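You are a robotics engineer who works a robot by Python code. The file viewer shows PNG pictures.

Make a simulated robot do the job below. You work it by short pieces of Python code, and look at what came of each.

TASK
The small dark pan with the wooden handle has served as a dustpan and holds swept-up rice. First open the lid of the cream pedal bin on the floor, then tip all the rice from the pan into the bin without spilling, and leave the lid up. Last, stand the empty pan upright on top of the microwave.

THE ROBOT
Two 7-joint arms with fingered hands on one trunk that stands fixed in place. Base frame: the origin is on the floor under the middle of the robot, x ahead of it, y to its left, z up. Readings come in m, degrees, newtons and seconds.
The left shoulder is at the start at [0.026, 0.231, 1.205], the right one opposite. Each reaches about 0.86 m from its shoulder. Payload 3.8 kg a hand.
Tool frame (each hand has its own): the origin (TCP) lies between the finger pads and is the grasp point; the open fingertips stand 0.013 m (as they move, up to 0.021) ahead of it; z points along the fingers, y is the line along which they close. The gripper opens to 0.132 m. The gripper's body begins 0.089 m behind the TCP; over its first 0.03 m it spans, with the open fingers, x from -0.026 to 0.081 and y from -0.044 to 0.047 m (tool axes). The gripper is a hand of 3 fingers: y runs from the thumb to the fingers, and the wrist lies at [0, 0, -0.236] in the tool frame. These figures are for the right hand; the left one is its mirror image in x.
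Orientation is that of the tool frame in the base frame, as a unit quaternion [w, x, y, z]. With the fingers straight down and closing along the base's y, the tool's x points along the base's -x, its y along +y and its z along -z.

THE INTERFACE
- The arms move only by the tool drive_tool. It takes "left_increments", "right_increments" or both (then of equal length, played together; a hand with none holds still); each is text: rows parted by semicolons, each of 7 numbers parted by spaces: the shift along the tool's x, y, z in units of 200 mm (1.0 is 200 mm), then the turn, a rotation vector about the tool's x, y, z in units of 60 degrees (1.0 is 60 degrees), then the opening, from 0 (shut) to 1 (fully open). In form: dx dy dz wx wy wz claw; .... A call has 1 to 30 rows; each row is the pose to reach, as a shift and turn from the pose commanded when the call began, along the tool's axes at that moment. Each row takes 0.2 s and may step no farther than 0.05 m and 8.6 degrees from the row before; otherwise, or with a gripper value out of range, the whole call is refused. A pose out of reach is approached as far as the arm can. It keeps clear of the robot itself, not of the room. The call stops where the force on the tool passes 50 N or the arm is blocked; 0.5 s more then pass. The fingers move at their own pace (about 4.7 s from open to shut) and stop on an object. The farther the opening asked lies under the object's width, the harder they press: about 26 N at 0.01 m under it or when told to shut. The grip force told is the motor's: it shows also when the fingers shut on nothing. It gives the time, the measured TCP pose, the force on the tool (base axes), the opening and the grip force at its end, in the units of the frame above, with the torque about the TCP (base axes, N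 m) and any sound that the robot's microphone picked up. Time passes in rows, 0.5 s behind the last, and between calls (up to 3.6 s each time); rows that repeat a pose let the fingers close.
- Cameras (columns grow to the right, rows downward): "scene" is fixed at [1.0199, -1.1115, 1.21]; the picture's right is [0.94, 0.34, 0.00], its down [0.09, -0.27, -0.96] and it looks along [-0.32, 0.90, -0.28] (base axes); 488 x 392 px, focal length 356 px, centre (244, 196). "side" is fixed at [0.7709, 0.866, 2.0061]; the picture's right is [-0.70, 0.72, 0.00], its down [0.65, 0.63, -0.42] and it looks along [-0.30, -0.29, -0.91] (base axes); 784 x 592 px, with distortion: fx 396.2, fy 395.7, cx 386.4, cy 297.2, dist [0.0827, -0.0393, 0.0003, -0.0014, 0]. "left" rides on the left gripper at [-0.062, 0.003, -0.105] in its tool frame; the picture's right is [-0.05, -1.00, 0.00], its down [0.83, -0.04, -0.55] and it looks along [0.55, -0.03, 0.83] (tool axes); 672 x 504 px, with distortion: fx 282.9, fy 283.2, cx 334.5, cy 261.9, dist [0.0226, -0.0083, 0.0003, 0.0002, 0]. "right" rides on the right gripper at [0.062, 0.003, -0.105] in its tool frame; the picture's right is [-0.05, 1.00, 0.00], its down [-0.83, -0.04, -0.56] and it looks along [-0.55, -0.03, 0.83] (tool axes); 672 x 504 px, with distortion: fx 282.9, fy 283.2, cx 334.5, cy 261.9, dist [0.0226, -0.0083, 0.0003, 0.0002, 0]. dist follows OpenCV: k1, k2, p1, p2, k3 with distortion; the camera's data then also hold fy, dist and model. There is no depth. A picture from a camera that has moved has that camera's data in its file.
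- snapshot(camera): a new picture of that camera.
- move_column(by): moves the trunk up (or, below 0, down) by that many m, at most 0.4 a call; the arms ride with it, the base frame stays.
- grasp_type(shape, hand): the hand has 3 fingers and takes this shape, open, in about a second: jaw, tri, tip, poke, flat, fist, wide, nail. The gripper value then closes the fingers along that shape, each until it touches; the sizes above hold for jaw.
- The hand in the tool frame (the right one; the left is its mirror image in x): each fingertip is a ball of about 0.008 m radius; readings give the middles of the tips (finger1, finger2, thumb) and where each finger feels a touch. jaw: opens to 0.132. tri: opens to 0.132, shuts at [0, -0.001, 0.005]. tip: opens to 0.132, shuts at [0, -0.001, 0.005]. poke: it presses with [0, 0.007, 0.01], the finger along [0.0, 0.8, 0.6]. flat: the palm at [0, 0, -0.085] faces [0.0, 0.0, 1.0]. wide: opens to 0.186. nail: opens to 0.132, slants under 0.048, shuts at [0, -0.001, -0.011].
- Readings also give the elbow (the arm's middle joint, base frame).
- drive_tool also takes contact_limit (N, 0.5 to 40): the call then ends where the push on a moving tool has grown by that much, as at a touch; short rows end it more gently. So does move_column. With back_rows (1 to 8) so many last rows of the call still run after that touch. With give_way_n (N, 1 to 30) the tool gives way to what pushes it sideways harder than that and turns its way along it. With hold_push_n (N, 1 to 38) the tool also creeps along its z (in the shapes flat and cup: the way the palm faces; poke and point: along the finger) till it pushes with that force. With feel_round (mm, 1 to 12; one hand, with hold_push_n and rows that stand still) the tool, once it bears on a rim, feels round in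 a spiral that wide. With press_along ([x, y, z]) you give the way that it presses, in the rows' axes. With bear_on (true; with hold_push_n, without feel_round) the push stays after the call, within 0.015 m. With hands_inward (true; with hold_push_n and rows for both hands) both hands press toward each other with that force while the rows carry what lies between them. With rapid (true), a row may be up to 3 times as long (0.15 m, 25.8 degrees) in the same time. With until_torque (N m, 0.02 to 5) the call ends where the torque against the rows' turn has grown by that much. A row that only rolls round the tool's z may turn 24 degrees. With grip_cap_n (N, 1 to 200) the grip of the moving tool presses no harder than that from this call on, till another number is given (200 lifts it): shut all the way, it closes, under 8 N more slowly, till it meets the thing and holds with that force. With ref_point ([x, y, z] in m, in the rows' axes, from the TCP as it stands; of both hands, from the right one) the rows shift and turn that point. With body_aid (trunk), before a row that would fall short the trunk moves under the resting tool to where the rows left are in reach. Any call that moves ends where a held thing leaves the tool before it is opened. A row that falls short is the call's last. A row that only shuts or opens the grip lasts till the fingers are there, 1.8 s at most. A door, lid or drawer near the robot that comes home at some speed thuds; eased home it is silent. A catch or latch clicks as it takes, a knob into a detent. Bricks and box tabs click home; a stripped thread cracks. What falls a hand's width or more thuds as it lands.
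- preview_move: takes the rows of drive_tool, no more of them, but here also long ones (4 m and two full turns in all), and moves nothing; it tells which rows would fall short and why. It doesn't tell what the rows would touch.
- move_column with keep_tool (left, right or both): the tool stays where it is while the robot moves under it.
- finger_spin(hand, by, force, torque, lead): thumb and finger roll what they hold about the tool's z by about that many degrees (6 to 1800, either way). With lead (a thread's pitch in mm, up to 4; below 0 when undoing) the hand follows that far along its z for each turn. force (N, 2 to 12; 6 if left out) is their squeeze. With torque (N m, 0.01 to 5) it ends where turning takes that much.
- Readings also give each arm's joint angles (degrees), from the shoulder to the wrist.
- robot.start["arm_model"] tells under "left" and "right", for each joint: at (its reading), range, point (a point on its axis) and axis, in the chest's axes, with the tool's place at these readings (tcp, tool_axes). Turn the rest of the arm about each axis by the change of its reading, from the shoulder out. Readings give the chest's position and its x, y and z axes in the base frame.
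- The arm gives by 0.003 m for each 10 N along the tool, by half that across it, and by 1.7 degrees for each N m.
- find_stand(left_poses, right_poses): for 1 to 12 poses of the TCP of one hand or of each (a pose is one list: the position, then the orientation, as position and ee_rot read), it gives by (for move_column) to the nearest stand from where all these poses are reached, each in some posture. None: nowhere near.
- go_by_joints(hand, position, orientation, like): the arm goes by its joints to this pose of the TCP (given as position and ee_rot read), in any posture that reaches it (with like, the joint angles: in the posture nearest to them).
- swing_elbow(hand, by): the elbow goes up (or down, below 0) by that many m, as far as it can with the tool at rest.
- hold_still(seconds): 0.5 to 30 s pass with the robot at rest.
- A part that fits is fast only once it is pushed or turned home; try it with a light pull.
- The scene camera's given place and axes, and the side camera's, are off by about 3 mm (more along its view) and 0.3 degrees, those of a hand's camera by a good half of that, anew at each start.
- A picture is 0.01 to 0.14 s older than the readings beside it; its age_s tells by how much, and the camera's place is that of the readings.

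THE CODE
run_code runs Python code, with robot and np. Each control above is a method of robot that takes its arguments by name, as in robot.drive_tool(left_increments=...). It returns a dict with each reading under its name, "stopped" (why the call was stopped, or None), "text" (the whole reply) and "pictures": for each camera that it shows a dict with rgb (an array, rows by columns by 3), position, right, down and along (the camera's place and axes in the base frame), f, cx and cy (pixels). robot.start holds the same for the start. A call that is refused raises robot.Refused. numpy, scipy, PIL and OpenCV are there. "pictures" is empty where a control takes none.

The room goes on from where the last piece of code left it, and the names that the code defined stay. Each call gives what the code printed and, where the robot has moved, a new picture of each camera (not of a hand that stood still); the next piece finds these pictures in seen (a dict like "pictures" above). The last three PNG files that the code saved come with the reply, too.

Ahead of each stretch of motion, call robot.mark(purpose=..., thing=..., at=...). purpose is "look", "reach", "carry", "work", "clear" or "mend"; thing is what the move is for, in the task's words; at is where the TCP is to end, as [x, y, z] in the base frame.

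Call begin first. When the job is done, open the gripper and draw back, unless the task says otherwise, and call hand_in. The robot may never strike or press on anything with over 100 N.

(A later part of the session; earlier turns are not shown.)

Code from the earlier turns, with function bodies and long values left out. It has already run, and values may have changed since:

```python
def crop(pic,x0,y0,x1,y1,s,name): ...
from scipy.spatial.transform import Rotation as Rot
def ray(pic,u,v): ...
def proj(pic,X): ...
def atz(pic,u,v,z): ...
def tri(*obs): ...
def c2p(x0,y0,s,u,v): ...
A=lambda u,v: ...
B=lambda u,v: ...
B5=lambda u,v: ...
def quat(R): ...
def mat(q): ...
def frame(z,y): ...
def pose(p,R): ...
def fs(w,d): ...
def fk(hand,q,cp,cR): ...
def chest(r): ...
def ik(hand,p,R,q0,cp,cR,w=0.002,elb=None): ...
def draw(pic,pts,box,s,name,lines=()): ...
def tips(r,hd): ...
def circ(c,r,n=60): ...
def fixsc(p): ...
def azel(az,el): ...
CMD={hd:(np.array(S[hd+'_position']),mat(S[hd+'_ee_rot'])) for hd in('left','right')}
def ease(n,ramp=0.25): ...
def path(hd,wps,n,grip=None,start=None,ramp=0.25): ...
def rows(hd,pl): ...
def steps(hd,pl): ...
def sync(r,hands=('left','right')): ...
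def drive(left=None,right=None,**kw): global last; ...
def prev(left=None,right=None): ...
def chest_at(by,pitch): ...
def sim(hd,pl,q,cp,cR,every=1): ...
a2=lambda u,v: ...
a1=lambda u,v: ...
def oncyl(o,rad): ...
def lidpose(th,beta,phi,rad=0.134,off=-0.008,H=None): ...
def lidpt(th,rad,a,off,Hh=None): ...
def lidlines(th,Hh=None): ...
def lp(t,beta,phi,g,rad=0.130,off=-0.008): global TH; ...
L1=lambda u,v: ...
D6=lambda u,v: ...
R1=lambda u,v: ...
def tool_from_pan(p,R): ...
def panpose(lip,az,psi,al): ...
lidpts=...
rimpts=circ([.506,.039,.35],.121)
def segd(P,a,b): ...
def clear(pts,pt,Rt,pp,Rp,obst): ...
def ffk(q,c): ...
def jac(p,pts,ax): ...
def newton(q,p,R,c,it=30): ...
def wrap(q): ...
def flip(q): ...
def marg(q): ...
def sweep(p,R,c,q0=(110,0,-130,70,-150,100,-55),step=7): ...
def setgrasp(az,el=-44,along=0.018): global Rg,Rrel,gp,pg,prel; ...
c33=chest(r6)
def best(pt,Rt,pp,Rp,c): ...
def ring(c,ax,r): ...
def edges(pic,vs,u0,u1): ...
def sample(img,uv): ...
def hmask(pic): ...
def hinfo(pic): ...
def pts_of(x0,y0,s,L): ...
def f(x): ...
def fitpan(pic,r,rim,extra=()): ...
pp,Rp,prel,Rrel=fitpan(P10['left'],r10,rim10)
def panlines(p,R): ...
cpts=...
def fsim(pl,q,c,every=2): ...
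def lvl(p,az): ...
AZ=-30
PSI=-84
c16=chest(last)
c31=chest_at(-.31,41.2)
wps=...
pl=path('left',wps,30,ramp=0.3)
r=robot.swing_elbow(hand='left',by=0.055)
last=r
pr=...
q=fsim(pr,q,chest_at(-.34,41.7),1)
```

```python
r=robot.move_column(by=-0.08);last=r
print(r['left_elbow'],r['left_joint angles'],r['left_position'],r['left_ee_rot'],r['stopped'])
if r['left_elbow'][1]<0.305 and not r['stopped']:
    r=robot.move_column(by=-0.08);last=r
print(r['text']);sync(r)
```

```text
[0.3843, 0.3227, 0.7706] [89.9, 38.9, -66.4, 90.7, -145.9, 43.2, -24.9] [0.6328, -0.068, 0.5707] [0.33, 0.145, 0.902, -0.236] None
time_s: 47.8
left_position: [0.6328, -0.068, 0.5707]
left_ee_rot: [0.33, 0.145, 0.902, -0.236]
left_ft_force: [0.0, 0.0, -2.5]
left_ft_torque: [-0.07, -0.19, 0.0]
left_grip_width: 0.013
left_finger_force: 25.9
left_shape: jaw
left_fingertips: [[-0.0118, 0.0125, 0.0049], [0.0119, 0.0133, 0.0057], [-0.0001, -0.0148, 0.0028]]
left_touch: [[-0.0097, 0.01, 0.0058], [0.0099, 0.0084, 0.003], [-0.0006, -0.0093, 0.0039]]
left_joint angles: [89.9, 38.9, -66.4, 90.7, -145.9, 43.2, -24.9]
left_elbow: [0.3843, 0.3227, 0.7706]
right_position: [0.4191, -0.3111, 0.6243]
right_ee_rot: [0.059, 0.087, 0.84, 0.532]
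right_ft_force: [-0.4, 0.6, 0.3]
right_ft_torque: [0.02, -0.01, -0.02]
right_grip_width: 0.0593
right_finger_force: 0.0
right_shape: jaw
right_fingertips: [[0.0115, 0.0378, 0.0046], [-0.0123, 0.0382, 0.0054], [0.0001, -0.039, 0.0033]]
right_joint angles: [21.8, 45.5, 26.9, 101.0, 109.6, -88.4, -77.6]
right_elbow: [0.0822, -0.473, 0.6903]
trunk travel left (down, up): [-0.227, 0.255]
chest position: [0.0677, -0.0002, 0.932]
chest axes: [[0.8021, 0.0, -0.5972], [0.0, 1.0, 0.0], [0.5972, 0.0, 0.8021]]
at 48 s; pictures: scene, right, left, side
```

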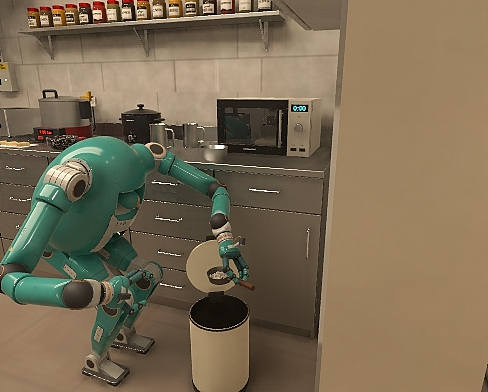

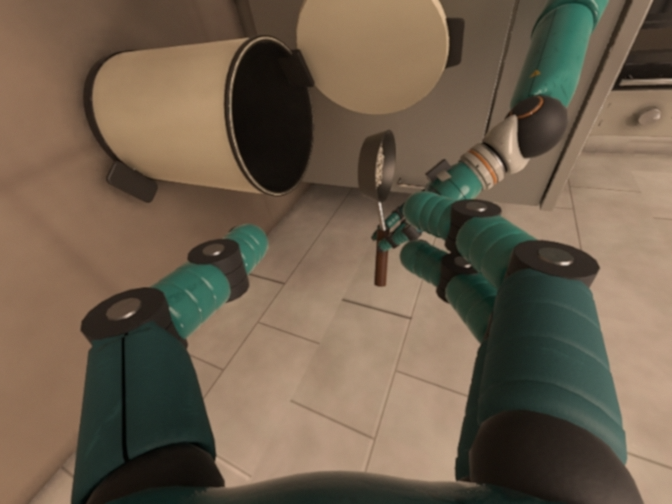

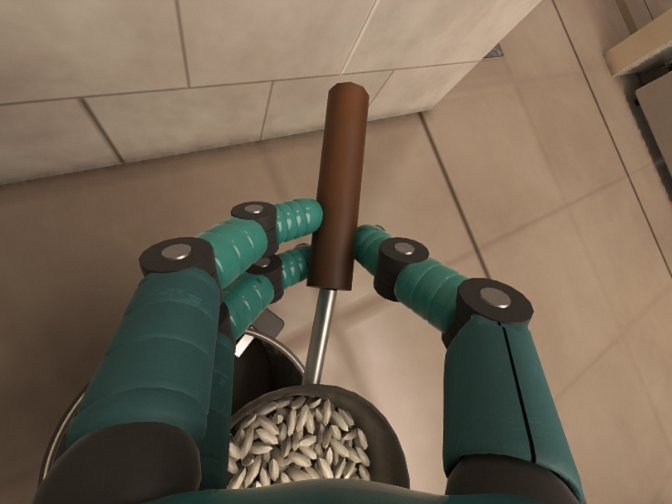

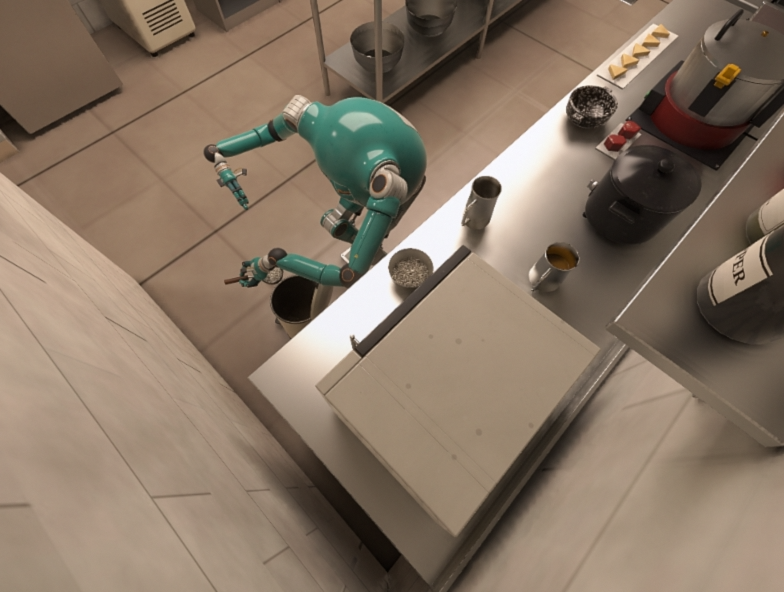

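```python
P12=dict(seen);r12=last;c24=chest(last)
o=sweep(*CMD['left'],c24,q0=last['left_joint angles'],step=5)
def q_at(z): return min([a for a in o if a[1][3][1]>.2],key=lambda a:abs(a[1][3][2]-z))[0]
for AZ_ in(-30,-40):
  pr=[tool_from_pan(*panpose(l,-30+(AZ_+30)*min(1,al/60),PSI,al))+(0.0,) for l,al in(([.52,-.04,.52],10),([.52,-.01,.49],20),([.52,.02,.465],30),([.52,.04,.45],40),([.515,.05,.445],60),([.515,.05,.45],80),([.515,.05,.475],100),([.51,.05,.505],115),([.51,.05,.54],130))]
  for z in(.771,.86):
    print('az',AZ_,'elbow z',z);fsim(pr,q_at(z),c24,1)
  prev(left=pr)
```

```text
az -30 elbow z 0.771
0 [  89.   38.  -70.   90. -154.   49.  -25.] pan [0.54 0.   0.53] elb [0.38 0.32 0.76] wr [0.5  0.05 0.71] | counter up 0.038 | lid fore 0.066 | rim pan 0.132
1 [  89.   37.  -73.   90. -160.   54.  -26.] pan [0.54 0.03 0.51] elb [0.38 0.32 0.76] wr [0.48 0.05 0.69] | counter up 0.038 | lid fore 0.050 | rim pan 0.119
2 [  88.   37.  -76.   90. -167.   60.  -26.] pan [0.54 0.06 0.49] elb [0.38 0.31 0.75] wr [0.47 0.04 0.66] | counter up 0.041 | lid fore 0.035 | rim pan 0.101
3 [  88.   34.  -80.   89. -172.   67.  -28.] pan [0.54 0.07 0.48] elb [0.38 0.3  0.75] wr [0.45 0.03 0.65] | counter up 0.053 | lid fore 0.024 | rim pan 0.090
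4 [  91.   26.  -88.   83. -179.   82.  -32.] pan [0.52 0.07 0.49] elb [0.38 0.25 0.74] wr [ 0.42 -0.02  0.62] | counter up 0.098 | lid fore 0.021 | rim pan 0.100
5 [  92.   14.  -95.   70. -184.   93.  -39.] pan [0.52 0.06 0.5 ] elb [0.37 0.19 0.73] wr [ 0.4  -0.07  0.58] | counter up 0.111 | lid fore 0.032 | rim hand 0.100
6 [  93.    4. -103.   56. -187.  100.  -48.] pan [0.51 0.04 0.52] elb [0.35 0.14 0.72] wr [ 0.39 -0.1   0.54] | counter up 0.112 | lid fore 0.055 | rim hand 0.109
7 [  93.   -1. -110.   48. -189.  105.  -55.] pan [0.5  0.03 0.55] elb [0.33 0.11 0.72] wr [ 0.38 -0.11  0.52] | counter up 0.112 | lid fore 0.071 | rim hand 0.117
8 [  93.   -5. -116.   40. -191.  108.  -64.] pan [0.5  0.02 0.58] elb [0.32 0.1  0.72] wr [ 0.38 -0.11  0.51] | counter up 0.112 | lid fore 0.076 | rim hand 0.110
az -30 elbow z 0.86
0 [ 110.   39. -100.   90. -155.   39.    4.] pan [0.54 0.   0.53] elb [0.42 0.3  0.86] wr [0.5  0.05 0.71] | counter up 0.047 | lid fore 0.099 | rim pan 0.132
1 [ 110.   38. -103.   90. -159.   46.    2.] pan [0.54 0.03 0.51] elb [0.42 0.29 0.85] wr [0.48 0.05 0.69] | counter up 0.053 | lid fore 0.082 | rim pan 0.119
2 [ 110.   36. -107.   90. -161.   53.    0.] pan [0.54 0.06 0.49] elb [0.42 0.28 0.84] wr [0.47 0.04 0.66] | counter up 0.063 | lid fore 0.067 | rim pan 0.101
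3 [ 110.   32. -111.   88. -162.   61.   -2.] pan [0.54 0.07 0.48] elb [0.42 0.26 0.84] wr [0.45 0.03 0.65] | counter up 0.082 | lid fore 0.059 | rim pan 0.090
4 [ 111.   21. -116.   83. -159.   78.   -9.] pan [0.52 0.07 0.49] elb [0.42 0.2  0.82] wr [ 0.42 -0.02  0.62] | counter up 0.115 | lid pan 0.062 | rim pan 0.100
5 [ 109.    8. -122.   70. -156.   89.  -19.] pan [0.52 0.06 0.5 ] elb [0.39 0.14 0.8 ] wr [ 0.4  -0.07  0.58] | counter up 0.115 | lid pan 0.074 | rim hand 0.100
6 [ 106.   -2. -129.   55. -155.   97.  -31.] pan [0.51 0.04 0.52] elb [0.36 0.09 0.77] wr [ 0.39 -0.1   0.54] | counter up 0.114 | lid pan 0.084 | rim hand 0.109
7 [ 104.   -8. -136.   47. -156.  103.  -41.] pan [0.5  0.03 0.55] elb [0.34 0.07 0.76] wr [ 0.38 -0.11  0.52] | counter up 0.114 | lid pan 0.089 | rim hand 0.117
8 [ 101.  -12. -143.   40. -157.  107.  -52.] pan [0.5  0.02 0.58] elb [0.32 0.06 0.75] wr [ 0.38 -0.11  0.51] | counter up 0.113 | lid pan 0.101 | rim hand 0.110
L (np.float64(0.0357), np.float64(20.0))
every row is in reach
left fingertips at the last pose, as now bent (base frame): [[0.602, -0.039, 0.569], [0.593, -0.018, 0.576], [0.599, -0.02, 0.546]]
az -40 elbow z 0.771
0 [  90.   38.  -70.   90. -152.   47.  -27.] pan [0.54 0.   0.53] elb [0.38 0.32 0.77] wr [0.5  0.05 0.71] | counter up 0.039 | lid fore 0.067 | rim pan 0.131
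1 [  89.   38.  -74.   90. -159.   51.  -28.] pan [0.54 0.03 0.51] elb [0.38 0.32 0.76] wr [0.49 0.05 0.69] | counter up 0.038 | lid fore 0.052 | rim pan 0.118
2 [  89.   37.  -77.   90. -166.   56.  -30.] pan [0.54 0.06 0.49] elb [0.38 0.32 0.76] wr [0.47 0.05 0.66] | counter up 0.038 | lid fore 0.035 | rim pan 0.100
3 [  89.   36.  -81.   90. -172.   61.  -31.] pan [0.54 0.07 0.48] elb [0.38 0.31 0.75] wr [0.45 0.04 0.65] | counter up 0.046 | lid fore 0.024 | rim pan 0.089
4 [  90.   29.  -89.   87. -182.   76.  -36.] pan [0.53 0.07 0.49] elb [0.38 0.27 0.74] wr [ 0.41 -0.    0.62] | counter up 0.086 | lid fore 0.015 | rim pan 0.100
5 [  91.   18.  -97.   78. -189.   89.  -42.] pan [0.52 0.06 0.5 ] elb [0.37 0.21 0.73] wr [ 0.38 -0.04  0.58] | counter up 0.109 | lid fore 0.021 | rim hand 0.100
6 [  92.   10. -104.   67. -194.   98.  -49.] pan [0.51 0.04 0.52] elb [0.35 0.17 0.72] wr [ 0.36 -0.07  0.54] | counter up 0.112 | lid fore 0.038 | rim hand 0.110
7 [  92.    5. -110.   61. -197.  105.  -56.] pan [0.5  0.03 0.55] elb [0.34 0.14 0.72] wr [ 0.35 -0.08  0.52] | counter up 0.112 | lid fore 0.051 | rim hand 0.117
8 [  93.    2. -117.   55. -200.  109.  -64.] pan [0.49 0.02 0.58] elb [0.34 0.13 0.72] wr [ 0.35 -0.08  0.51] | counter up 0.112 | lid fore 0.055 | rim hand 0.110
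az -40 elbow z 0.86
0 [ 111.   39. -100.   90. -155.   37.    3.] pan [0.54 0.   0.53] elb [0.42 0.29 0.86] wr [0.5  0.05 0.71] | counter up 0.048 | lid fore 0.100 | rim pan 0.131
1 [ 111.   38. -104.   90. -158.   43.    0.] pan [0.54 0.03 0.51] elb [0.42 0.29 0.85] wr [0.49 0.05 0.69] | counter up 0.054 | lid fore 0.083 | rim pan 0.118
2 [ 110.   36. -108.   90. -162.   49.   -2.] pan [0.54 0.06 0.49] elb [0.42 0.28 0.85] wr [0.47 0.05 0.66] | counter up 0.061 | lid fore 0.066 | rim pan 0.100
3 [ 110.   33. -112.   89. -165.   56.   -5.] pan [0.54 0.07 0.48] elb [0.42 0.27 0.84] wr [0.45 0.04 0.65] | counter up 0.077 | lid fore 0.056 | rim pan 0.089
4 [ 111.   24. -118.   87. -166.   73.  -11.] pan [0.53 0.07 0.49] elb [0.42 0.21 0.83] wr [0.41 0.   0.62] | counter up 0.114 | lid fore 0.058 | rim pan 0.100
5 [ 109.   11. -123.   77. -165.   87.  -19.] pan [0.52 0.06 0.5 ] elb [0.4  0.15 0.8 ] wr [ 0.38 -0.04  0.58] | counter up 0.115 | lid fore 0.072 | rim hand 0.100
6 [ 107.    1. -130.   66. -163.   98.  -30.] pan [0.51 0.04 0.52] elb [0.37 0.11 0.78] wr [ 0.36 -0.07  0.54] | counter up 0.114 | lid pan 0.084 | rim hand 0.110
7 [ 106.   -4. -136.   60. -164.  105.  -38.] pan [0.5  0.03 0.55] elb [0.35 0.09 0.77] wr [ 0.35 -0.08  0.52] | counter up 0.114 | lid pan 0.087 | rim hand 0.117
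8 [ 105.   -8. -143.   54. -164.  110.  -47.] pan [0.49 0.02 0.58] elb [0.34 0.07 0.76] wr [ 0.35 -0.08  0.51] | counter up 0.114 | lid fore 0.094 | rim hand 0.110
L (np.float64(0.0335), np.float64(20.27))
every row is in reach
left fingertips at the last pose, as now bent (base frame): [[0.585, -0.054, 0.569], [0.58, -0.031, 0.575], [0.585, -0.034, 0.545]]
at 49 s; pictures: scene, side
```

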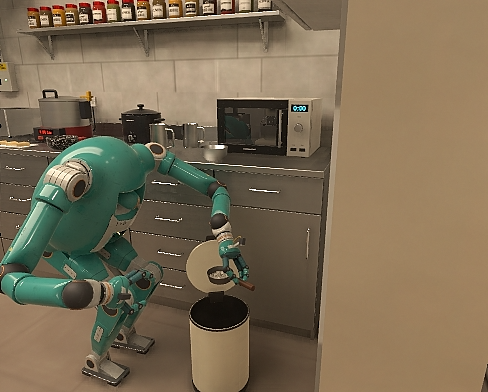

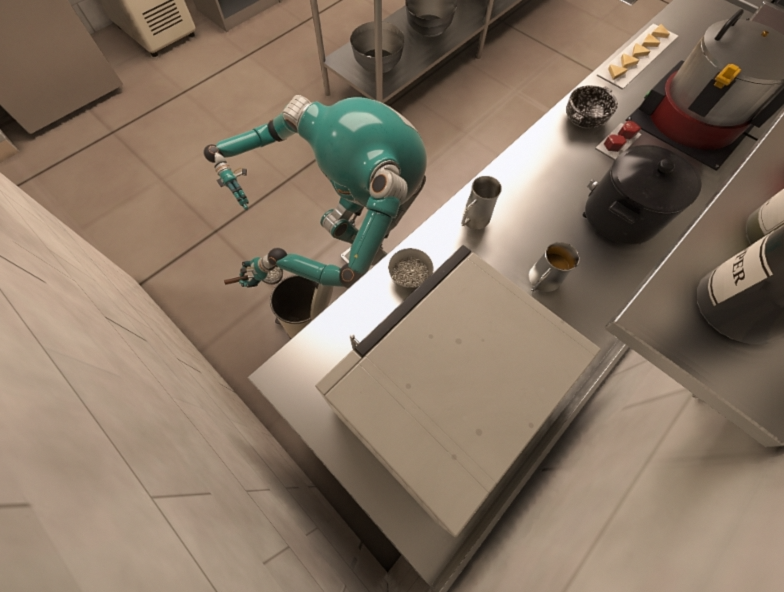

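```python
robot.mark(purpose='work',thing='tip the rice from the pan into the bin',at=tool_from_pan(*panpose([.515,.05,.485],AZ,PSI,115))[0].round(3).tolist())
r=robot.swing_elbow(hand='left',by=0.095);last=r
print(r['left_elbow'],r['left_joint angles'],r['left_position'],r['stopped'])
wps=[tool_from_pan(*panpose(l,AZ,PSI,al)) for l,al in(([.52,-.025,.51],8),([.52,.015,.475],20),([.518,.04,.455],32),([.517,.047,.447],45))]
pl=path('left',wps,16,ramp=0.3)
rr_=prev(left=pl);fsim(pl,last['left_joint angles'],chest(last),3)
if r['left_elbow'][2]>0.84 and rr_['text'].startswith('every'):
    r=drive(left=pl);r13=r
    pic=r['pictures'].get('left') or robot.snapshot(camera='left')['pictures']['left'];print(hinfo(pic))
    pr_=robot.snapshot(camera='right')['pictures']['right']
    draw(pr_,[],(200,0,480,300),3,'a.png',panlines(*panpose([.517,.047,.447],AZ,PSI,45))+[rimpts])
```

```text
[0.4273, 0.3052, 0.8618] [110.6, 41.8, -96.9, 90.7, -152.0, 31.1, 6.0] [0.6338, -0.0689, 0.5679] None
L (np.float64(0.0168), np.float64(4.51))
every row is in reach
left fingertips at the last pose, as now bent (base frame): [[0.639, 0.023, 0.492], [0.626, 0.037, 0.477], [0.62, 0.007, 0.474]]
0 [ 111.   42.  -97.   91. -152.   32.    6.] pan [ 0.54 -0.01  0.56] elb [0.42 0.31 0.86] wr [0.51 0.06 0.73] | counter up 0.035 | lid hand 0.111 | rim pan 0.152
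3 [ 109.   42.  -98.   90. -156.   34.    6.] pan [0.54 0.01 0.53] elb [0.42 0.31 0.85] wr [0.5  0.06 0.71] | counter up 0.032 | lid hand 0.091 | rim pan 0.134
6 [ 107.   41. -102.   91. -160.   40.    4.] pan [0.54 0.04 0.5 ] elb [0.42 0.31 0.84] wr [0.49 0.07 0.68] | counter up 0.032 | lid hand 0.065 | rim pan 0.112
9 [ 108.   39. -106.   91. -163.   51.    1.] pan [0.54 0.07 0.48] elb [0.42 0.3  0.84] wr [0.47 0.07 0.66] | counter up 0.044 | lid fore 0.051 | rim pan 0.090
12 [ 109.   33. -110.   89. -163.   62.   -3.] pan [0.53 0.08 0.48] elb [0.42 0.27 0.83] wr [0.45 0.04 0.65] | counter up 0.077 | lid fore 0.055 | rim pan 0.088
15 [ 109.   31. -111.   88. -162.   66.   -5.] pan [0.53 0.08 0.48] elb [0.42 0.25 0.83] wr [0.44 0.02 0.64] | counter up 0.090 | lid fore 0.056 | rim pan 0.090
left err [ 0.0011 -0.0004 -0.0018] [ 0.22 -0.24 -0.09]
time_s: 53.5
left_position: [0.6228, 0.0192, 0.4822]
left_ee_rot: [0.396, 0.289, 0.863, 0.123]
left_ft_force: [-0.2, 0.2, -2.9]
left_ft_torque: [-0.15, -0.21, -0.01]
left_grip_width: 0.0124
left_finger_force: 26.3
left_shape: jaw
left_fingertips: [[-0.0118, 0.0125, 0.0049], [0.0117, 0.0109, 0.0034], [0.0004, -0.0152, 0.0045]]
left_touch: [[-0.0091, 0.0097, 0.0072], [0.0092, 0.0066, 0.0021], [0.0005, -0.0112, 0.0041]]
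left_joint angles: [109.2, 30.1, -111.6, 87.6, -162.5, 66.1, -4.1]
left_elbow: [0.4215, 0.2522, 0.8296]
right_position: [0.4192, -0.3107, 0.6239]
right_ee_rot: [0.059, 0.087, 0.84, 0.532]
right_ft_force: [0.1, 1.2, 0.7]
right_ft_torque: [-0.03, 0.02, 0.02]
right_grip_width: 0.0593
right_finger_force: 0.0
right_shape: jaw
right_fingertips: [[0.0115, 0.0378, 0.0046], [-0.0123, 0.0382, 0.0054], [0.0001, -0.039, 0.0033]]
right_joint angles: [21.8, 45.4, 26.8, 100.9, 109.5, -88.4, -77.7]
right_elbow: [0.0822, -0.473, 0.6903]
left joints allow a turn about the tool's z of: [200.0, -180.0]
trunk travel left (down, up): [-0.227, 0.255]
chest position: [0.0678, -0.0003, 0.9321]
chest axes: [[0.8021, 0.0001, -0.5972], [0.0, 1.0, 0.0001], [0.5972, -0.0001, 0.8021]]
(np.int64(86), np.float64(335.0), np.int64(288), np.float64(337.0), np.int64(7959))
at 54 s; pictures: scene, left, side, a.png
```

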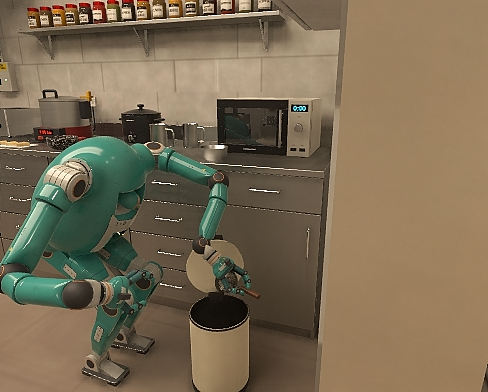

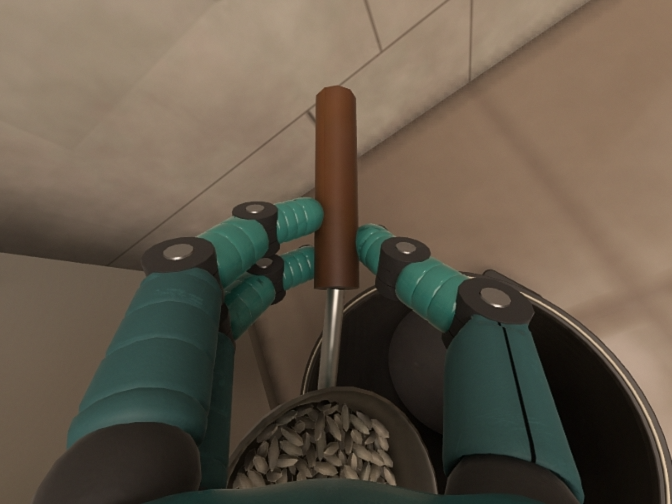

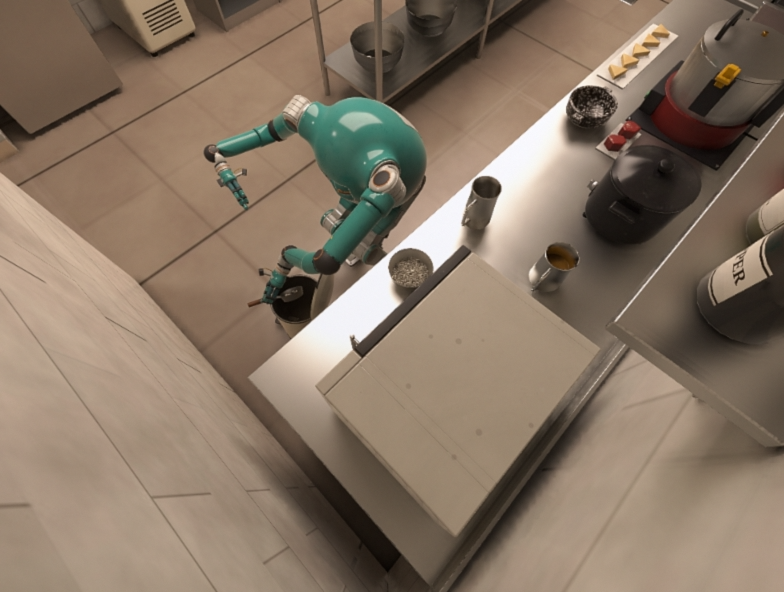

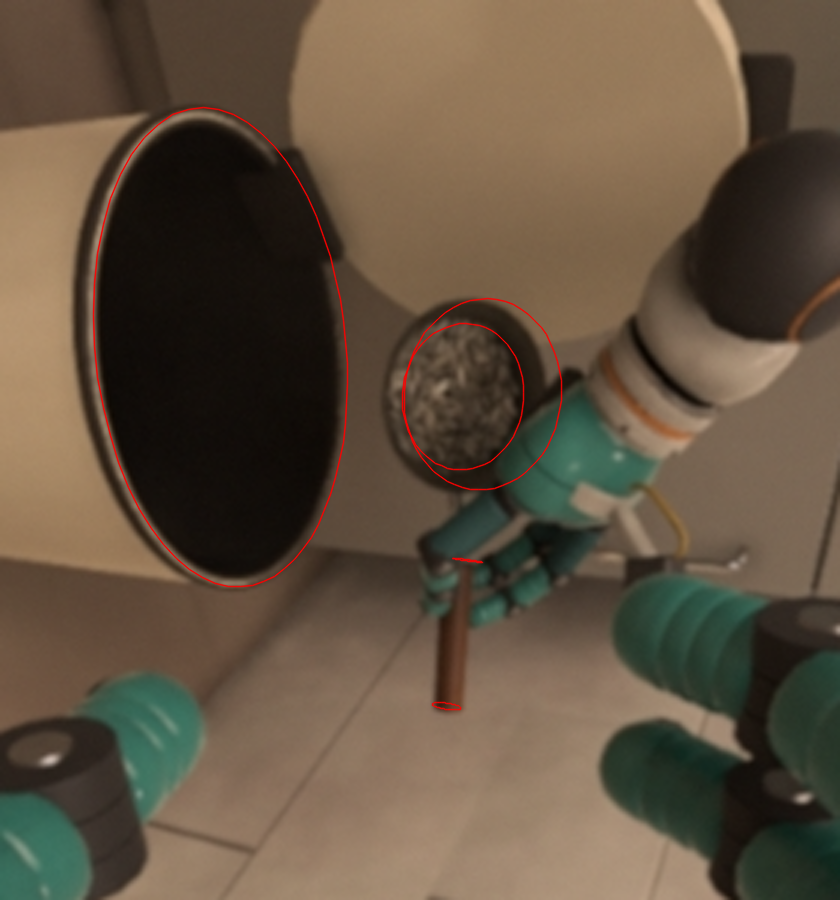

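```python
P13=dict(seen)
def lipat(al): return [np.interp(al,[45,60,115,130],[.517,.515,.515,.51]),np.interp(al,[45,60],[.047,.052]),np.interp(al,[45,60,80,100,115,130],[.447,.447,.45,.465,.49,.525])]
def pourrows(a0,a1,n,ramp=.15): return [tool_from_pan(*panpose(lipat(a),AZ,PSI,a))+(0.0,) for a in a0+(a1-a0)*ease(n,ramp)]
pl=pourrows(45,85,26)
rr_=prev(left=pl);q=fsim(pl,last['left_joint angles'],chest(last),5);fsim(pourrows(85,130,9),q,chest(last),1)
if rr_['text'].startswith('every'):
    r=drive(left=pl);r14=r
    pic=r['pictures'].get('left') or robot.snapshot(camera='left')['pictures']['left'];print(hinfo(pic))
    pr_=robot.snapshot(camera='right')['pictures']['right']
    draw(pr_,[],(200,0,480,300),3,'a.png',panlines(*panpose(lipat(85),AZ,PSI,85))[:1])
```

```text
L (np.float64(0.0015), np.float64(1.81))
every row is in reach
left fingertips at the last pose, as now bent (base frame): [[0.622, -0.006, 0.505], [0.611, 0.015, 0.497], [0.61, -0.006, 0.476]]
0 [ 110.   30. -112.   88. -162.   66.   -4.] pan [0.53 0.08 0.48] elb [0.42 0.25 0.83] wr [0.44 0.02 0.64] | counter up 0.092 | lid fore 0.057 | rim pan 0.090
5 [ 110.   26. -113.   86. -161.   72.   -7.] pan [0.53 0.08 0.49] elb [0.42 0.23 0.83] wr [0.43 0.   0.63] | counter up 0.110 | lid pan 0.060 | rim pan 0.095
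10 [ 110.   21. -116.   83. -160.   79.  -11.] pan [0.52 0.07 0.49] elb [0.42 0.2  0.82] wr [ 0.42 -0.02  0.62] | counter up 0.115 | lid pan 0.061 | rim pan 0.102
15 [ 110.   15. -118.   77. -159.   85.  -15.] pan [0.52 0.07 0.49] elb [0.41 0.17 0.81] wr [ 0.41 -0.04  0.6 ] | counter up 0.115 | lid pan 0.066 | rim hand 0.103
20 [ 108.    9. -121.   71. -158.   90.  -20.] pan [0.52 0.06 0.5 ] elb [0.4  0.14 0.8 ] wr [ 0.4  -0.06  0.58] | counter up 0.115 | lid pan 0.072 | rim hand 0.100
25 [ 108.    6. -123.   66. -157.   92.  -23.] pan [0.52 0.06 0.5 ] elb [0.39 0.13 0.79] wr [ 0.4  -0.07  0.57] | counter up 0.115 | lid pan 0.075 | rim hand 0.100
0 [ 107.    5. -123.   65. -157.   93.  -24.] pan [0.52 0.05 0.5 ] elb [0.38 0.12 0.79] wr [ 0.39 -0.08  0.56] | counter up 0.114 | lid pan 0.076 | rim hand 0.101
1 [ 106.    1. -125.   60. -157.   95.  -28.] pan [0.51 0.05 0.51] elb [0.37 0.11 0.78] wr [ 0.39 -0.09  0.55] | counter up 0.114 | lid pan 0.079 | rim hand 0.100
2 [ 104.   -2. -128.   54. -157.   96.  -31.] pan [0.51 0.05 0.51] elb [0.36 0.1  0.77] wr [ 0.39 -0.09  0.54] | counter up 0.114 | lid pan 0.082 | rim hand 0.100
3 [ 103.   -5. -130.   49. -158.   98.  -35.] pan [0.51 0.04 0.52] elb [0.35 0.09 0.76] wr [ 0.38 -0.1   0.53] | counter up 0.114 | lid pan 0.085 | rim hand 0.103
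4 [ 101.   -7. -133.   44. -158.   99.  -40.] pan [0.51 0.04 0.53] elb [0.33 0.08 0.75] wr [ 0.38 -0.1   0.52] | counter up 0.113 | lid pan 0.087 | rim hand 0.105
5 [  99.  -10. -136.   39. -159.  100.  -44.] pan [0.51 0.03 0.54] elb [0.32 0.07 0.74] wr [ 0.38 -0.11  0.51] | counter up 0.113 | lid pan 0.090 | rim hand 0.102
6 [  98.  -11. -139.   36. -160.  102.  -48.] pan [0.5  0.03 0.55] elb [0.31 0.07 0.73] wr [ 0.38 -0.11  0.5 ] | counter up 0.113 | lid pan 0.092 | rim hand 0.100
7 [  97.  -12. -142.   33. -161.  103.  -52.] pan [0.5  0.02 0.56] elb [0.3  0.07 0.73] wr [ 0.38 -0.11  0.49] | counter up 0.113 | lid fore 0.094 | rim hand 0.097
8 [  96.  -13. -143.   32. -161.  104.  -53.] pan [0.5  0.02 0.56] elb [0.3  0.07 0.73] wr [ 0.38 -0.1   0.49] | counter up 0.112 | lid fore 0.093 | rim hand 0.095
left err [ 0.0001  0.0005 -0.0027] [ 0.11 -0.22 -0.28]
time_s: 59.3
left_position: [0.6084, -0.0004, 0.4907]
left_ee_rot: [0.403, 0.378, 0.717, 0.424]
left_ft_force: [-0.1, 0.0, -3.2]
left_ft_torque: [-0.13, -0.2, -0.01]
left_grip_width: 0.0123
left_finger_force: 26.0
left_shape: jaw
left_fingertips: [[-0.0118, 0.0125, 0.0049], [0.0117, 0.01, 0.0041], [-0.0004, -0.0166, 0.0034]]
left_touch: [[-0.0092, 0.0083, 0.007], [0.0093, 0.0059, 0.0024], [-0.0005, -0.0109, 0.004]]
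left_joint angles: [109.0, 4.7, -126.0, 65.8, -154.4, 90.8, -20.5]
left_elbow: [0.3903, 0.1235, 0.7949]
right_position: [0.4192, -0.3106, 0.624]
right_ee_rot: [0.059, 0.087, 0.84, 0.532]
right_ft_force: [0.1, 0.2, -1.3]
right_ft_torque: [-0.01, 0.03, 0.02]
right_grip_width: 0.0593
right_finger_force: 0.1
right_shape: jaw
right_fingertips: [[0.0115, 0.0378, 0.0046], [-0.0123, 0.0382, 0.0054], [0.0001, -0.039, 0.0033]]
right_joint angles: [21.8, 45.5, 26.8, 101.0, 109.5, -88.4, -77.6]
right_elbow: [0.0822, -0.473, 0.6903]
left joints allow a turn about the tool's z of: [160.0, -200.0]
trunk travel left (down, up): [-0.227, 0.255]
chest position: [0.0678, -0.0002, 0.9319]
chest axes: [[0.8019, 0.0, -0.5974], [0.0, 1.0, 0.0], [0.5974, 0.0, 0.8019]]
(np.int64(93), np.float64(327.5), np.int64(287), np.float64(337.0), np.int64(7216))
at 60 s; pictures: scene, left, side, a.png
```

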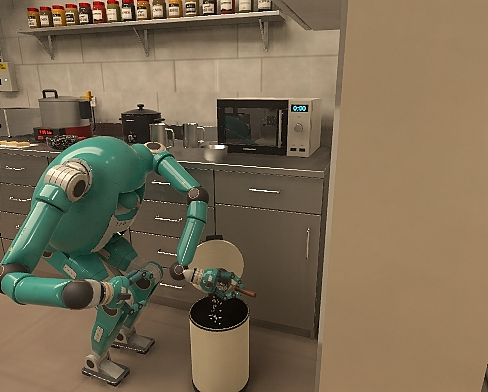

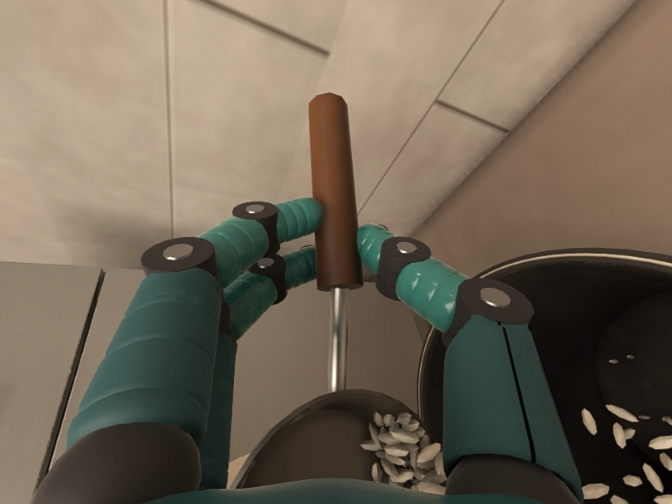

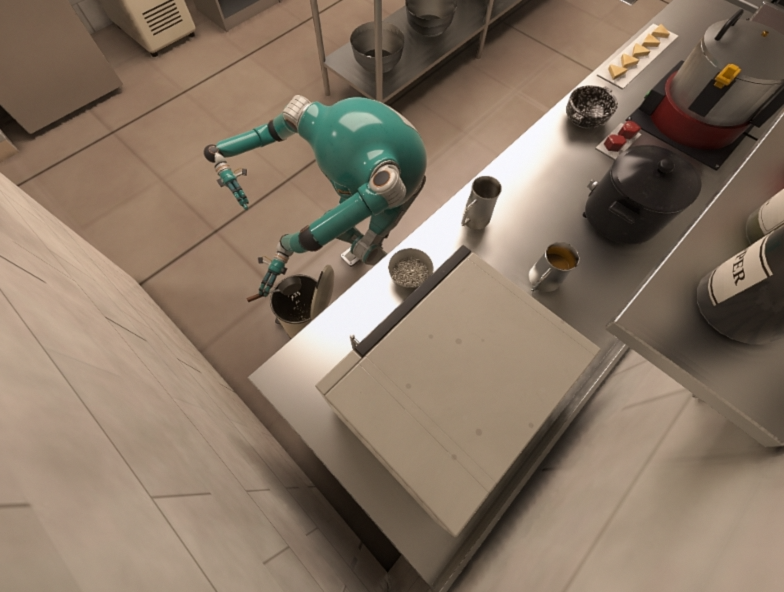

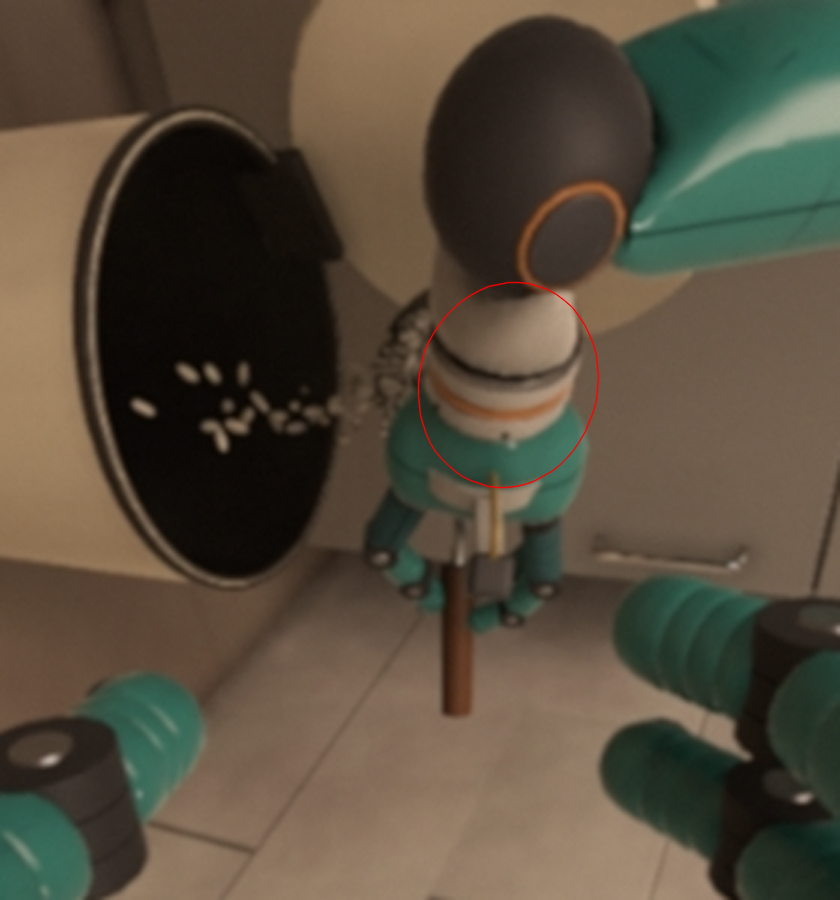

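```python
P14=dict(seen)
pl=pourrows(85,120,27);pl+=[pl[-1]]*3
r=drive(left=pl);r15=r
pic=r['pictures'].get('left') or robot.snapshot(camera='left')['pictures']['left'];print(hinfo(pic))
pr_=robot.snapshot(camera='right')['pictures']['right']
draw(pr_,[],(200,0,480,300),3,'a.png',panlines(*panpose(lipat(120),AZ,PSI,120))[:1])
```

```text
left err [ 0.0007  0.0002 -0.    ] [ 0.09 -0.12 -0.16]
time_s: 67.4
left_position: [0.5989, -0.0197, 0.5282]
left_ee_rot: [0.368, 0.418, 0.519, 0.648]
left_ft_force: [0.0, 0.0, -2.6]
left_mean force: [0.02, 0.35, -2.38]
left_ft_torque: [-0.09, -0.13, 0.02]
left_grip_width: 0.0124
left_finger_force: 25.8
left_shape: jaw
left_fingertips: [[-0.0118, 0.0125, 0.0049], [0.0121, 0.0117, 0.005], [0.0003, -0.016, 0.0041]]
left_touch: [[-0.0092, 0.0088, 0.0063], [0.0089, 0.0067, 0.0032], [-0.0007, -0.0103, 0.0034]]
left_joint angles: [98.6, -11.8, -141.3, 36.4, -155.9, 100.3, -45.2]
left_elbow: [0.3123, 0.0672, 0.7352]
right_position: [0.4192, -0.3106, 0.624]
right_ee_rot: [0.059, 0.087, 0.84, 0.532]
right_ft_force: [0.4, 0.3, -0.8]
right_mean force: [-0.21, 0.32, -0.21]
right_ft_torque: [0.03, -0.03, -0.02]
right_grip_width: 0.0593
right_finger_force: 0.1
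right_shape: jaw
right_fingertips: [[0.0115, 0.0378, 0.0046], [-0.0123, 0.0382, 0.0054], [0.0001, -0.039, 0.0033]]
right_joint angles: [21.8, 45.4, 26.8, 101.0, 109.5, -88.4, -77.6]
right_elbow: [0.0822, -0.473, 0.6903]
left joints allow a turn about the tool's z of: [120.0, -220.0]
trunk travel left (down, up): [-0.227, 0.255]
chest position: [0.0678, -0.0002, 0.9319]
chest axes: [[0.8019, 0.0, -0.5974], [0.0, 1.0, 0.0], [0.5974, 0.0, 0.8019]]
(np.int64(103), np.float64(326.5), np.int64(285), np.float64(337.5), np.int64(6537))
at 67 s; pictures: scene, left, side, a.png
```

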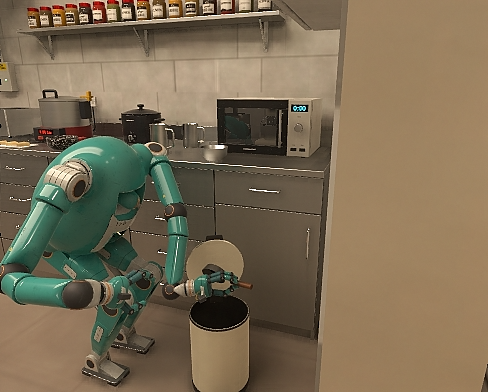

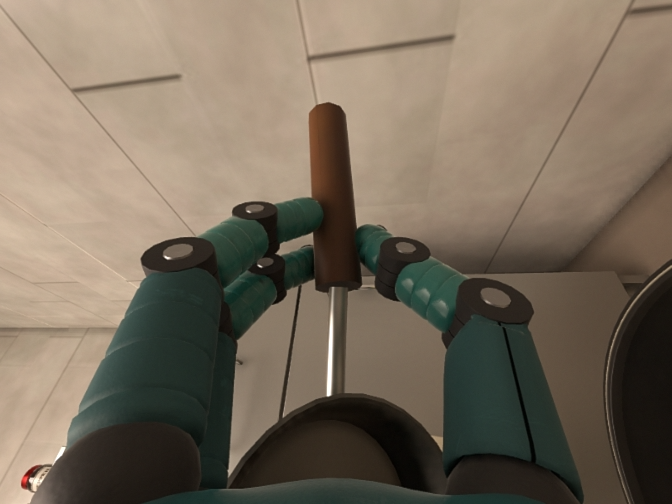

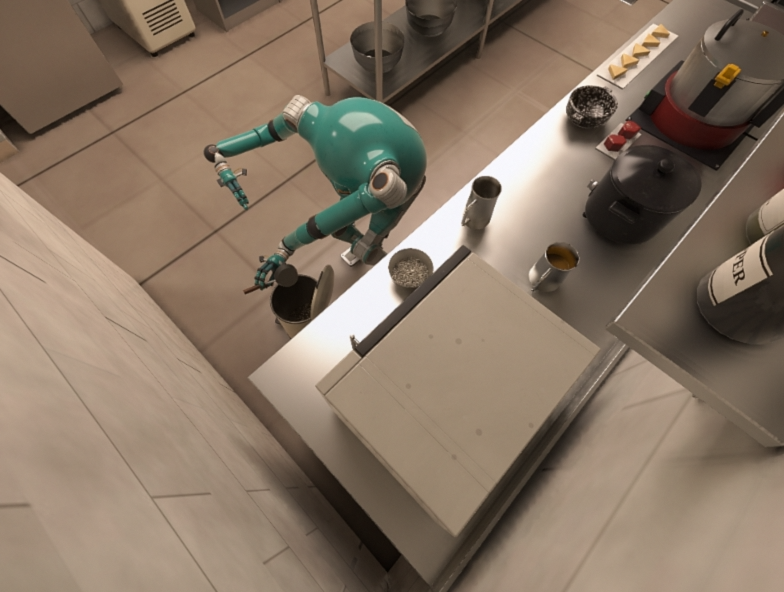

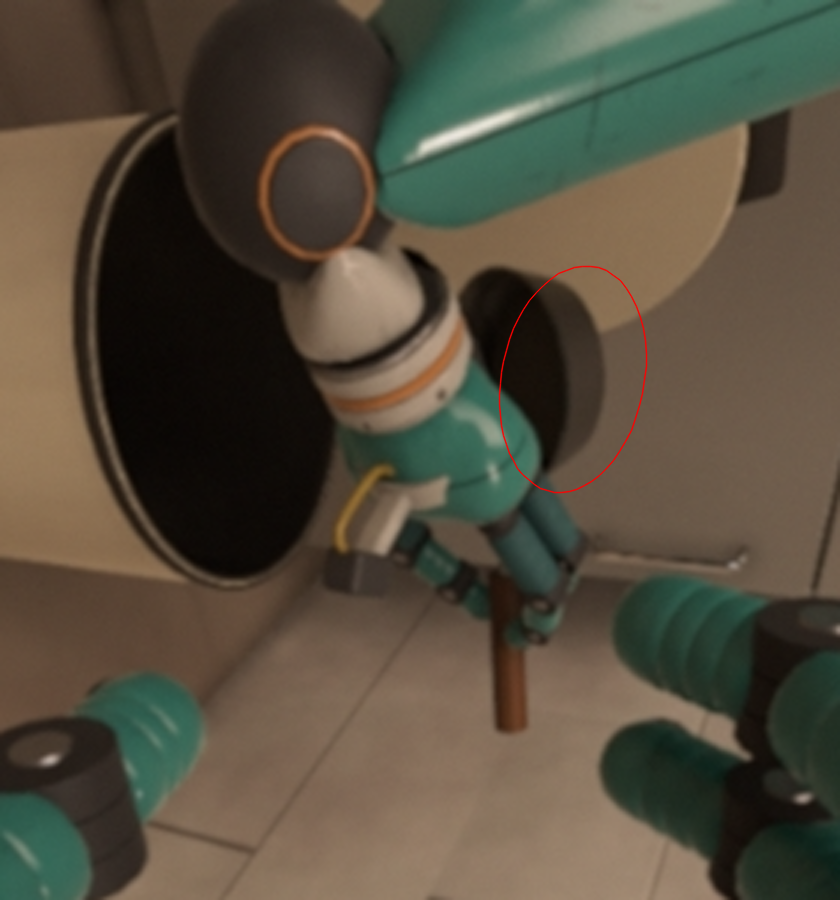

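```python
P15=dict(seen)
robot.mark(purpose='carry',thing='empty pan',at=[0.43,0.835,1.21])
wps=[tool_from_pan(*panpose(l,AZ,PSI,al)) for l,al in(([.517,.04,.495],95),([.525,.01,.51],65),([.535,-.02,.53],38))]
pl=path('left',wps,15,ramp=0.3)
rr_=prev(left=pl);fsim(pl,last['left_joint angles'],chest(last),3)
if rr_['text'].startswith('every'):
    r=drive(left=pl);r16=r
    pic=r['pictures'].get('left') or robot.snapshot(camera='left')['pictures']['left'];print(hinfo(pic))
    pr_=robot.snapshot(camera='right')['pictures']['right']
    im=(255*(pr_['rgb']/255.)**0.6).astype(np.uint8);crop({'rgb':im},0,0,480,330,2.4,'a.png')
```

```text
L (np.float64(0.008), np.float64(7.84))
every row is in reach
left fingertips at the last pose, as now bent (base frame): [[0.658, -0.04, 0.572], [0.643, -0.029, 0.556], [0.639, -0.058, 0.555]]
0 [ 100.  -11. -140.   38. -155.  101.  -44.] pan [0.5  0.03 0.54] elb [0.32 0.07 0.74] wr [ 0.38 -0.11  0.51] | counter up 0.113 | lid pan 0.091 | rim hand 0.103
3 [ 107.   -5. -133.   54. -153.  100.  -35.] pan [0.51 0.03 0.54] elb [0.35 0.08 0.78] wr [ 0.38 -0.11  0.55] | counter up 0.114 | lid pan 0.090 | rim hand 0.124
6 [ 116.    7. -122.   73. -151.   93.  -22.] pan [0.52 0.04 0.55] elb [0.4  0.12 0.83] wr [ 0.4  -0.09  0.62] | counter up 0.116 | lid pan 0.095 | rim hand 0.143
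9 [ 119.   19. -112.   84. -151.   80.  -14.] pan [0.54 0.03 0.56] elb [0.43 0.18 0.87] wr [ 0.43 -0.06  0.69] | counter up 0.117 | lid pan 0.111 | rim pan 0.167
12 [ 118.   28. -106.   89. -150.   66.   -9.] pan [0.55 0.02 0.56] elb [0.43 0.22 0.88] wr [ 0.47 -0.03  0.72] | counter up 0.115 | lid pan 0.126 | rim pan 0.163
14 [ 118.   30. -105.   89. -150.   63.   -9.] pan [0.55 0.02 0.56] elb [0.44 0.23 0.88] wr [ 0.47 -0.02  0.73] | counter up 0.109 | lid pan 0.129 | rim pan 0.162
left err [ 0.0005 -0.0013 -0.0019] [-0.21 -0.36 -0.2 ]
time_s: 70.9
left_position: [0.642, -0.0447, 0.5627]
left_ee_rot: [0.392, 0.269, 0.878, 0.064]
left_ft_force: [-0.2, 0.2, -3.1]
left_ft_torque: [-0.13, -0.15, -0.02]
left_grip_width: 0.0126
left_finger_force: 25.2
left_shape: jaw
left_fingertips: [[-0.0126, 0.0137, 0.0055], [0.0117, 0.0134, 0.0059], [-0.0008, -0.0141, 0.0035]]
left_touch: [[-0.0103, 0.0101, 0.0072], [0.0097, 0.0085, 0.0033], [-0.0009, -0.0095, 0.003]]
left_joint angles: [117.6, 29.7, -104.9, 88.9, -150.7, 63.4, -8.5]
left_elbow: [0.4354, 0.2383, 0.8799]
right_position: [0.4192, -0.3106, 0.624]
right_ee_rot: [0.059, 0.087, 0.84, 0.532]
right_ft_force: [-0.2, 0.5, 0.2]
right_ft_torque: [0.01, 0.01, 0.04]
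right_grip_width: 0.0593
right_finger_force: 0.0
right_shape: jaw
right_fingertips: [[0.0115, 0.0378, 0.0046], [-0.0123, 0.0382, 0.0054], [0.0001, -0.039, 0.0033]]
right_joint angles: [21.8, 45.4, 26.8, 101.0, 109.5, -88.4, -77.6]
right_elbow: [0.0822, -0.473, 0.6903]
left joints allow a turn about the tool's z of: [200.0, -200.0]
trunk travel left (down, up): [-0.227, 0.255]
chest position: [0.0678, -0.0002, 0.9319]
chest axes: [[0.8019, 0.0, -0.5974], [0.0, 1.0, 0.0], [0.5974, 0.0, 0.8019]]
(np.int64(84), np.float64(341.5), np.int64(289), np.float64(330.5), np.int64(7996))
at 71 s; pictures: scene, left, side, a.png
```

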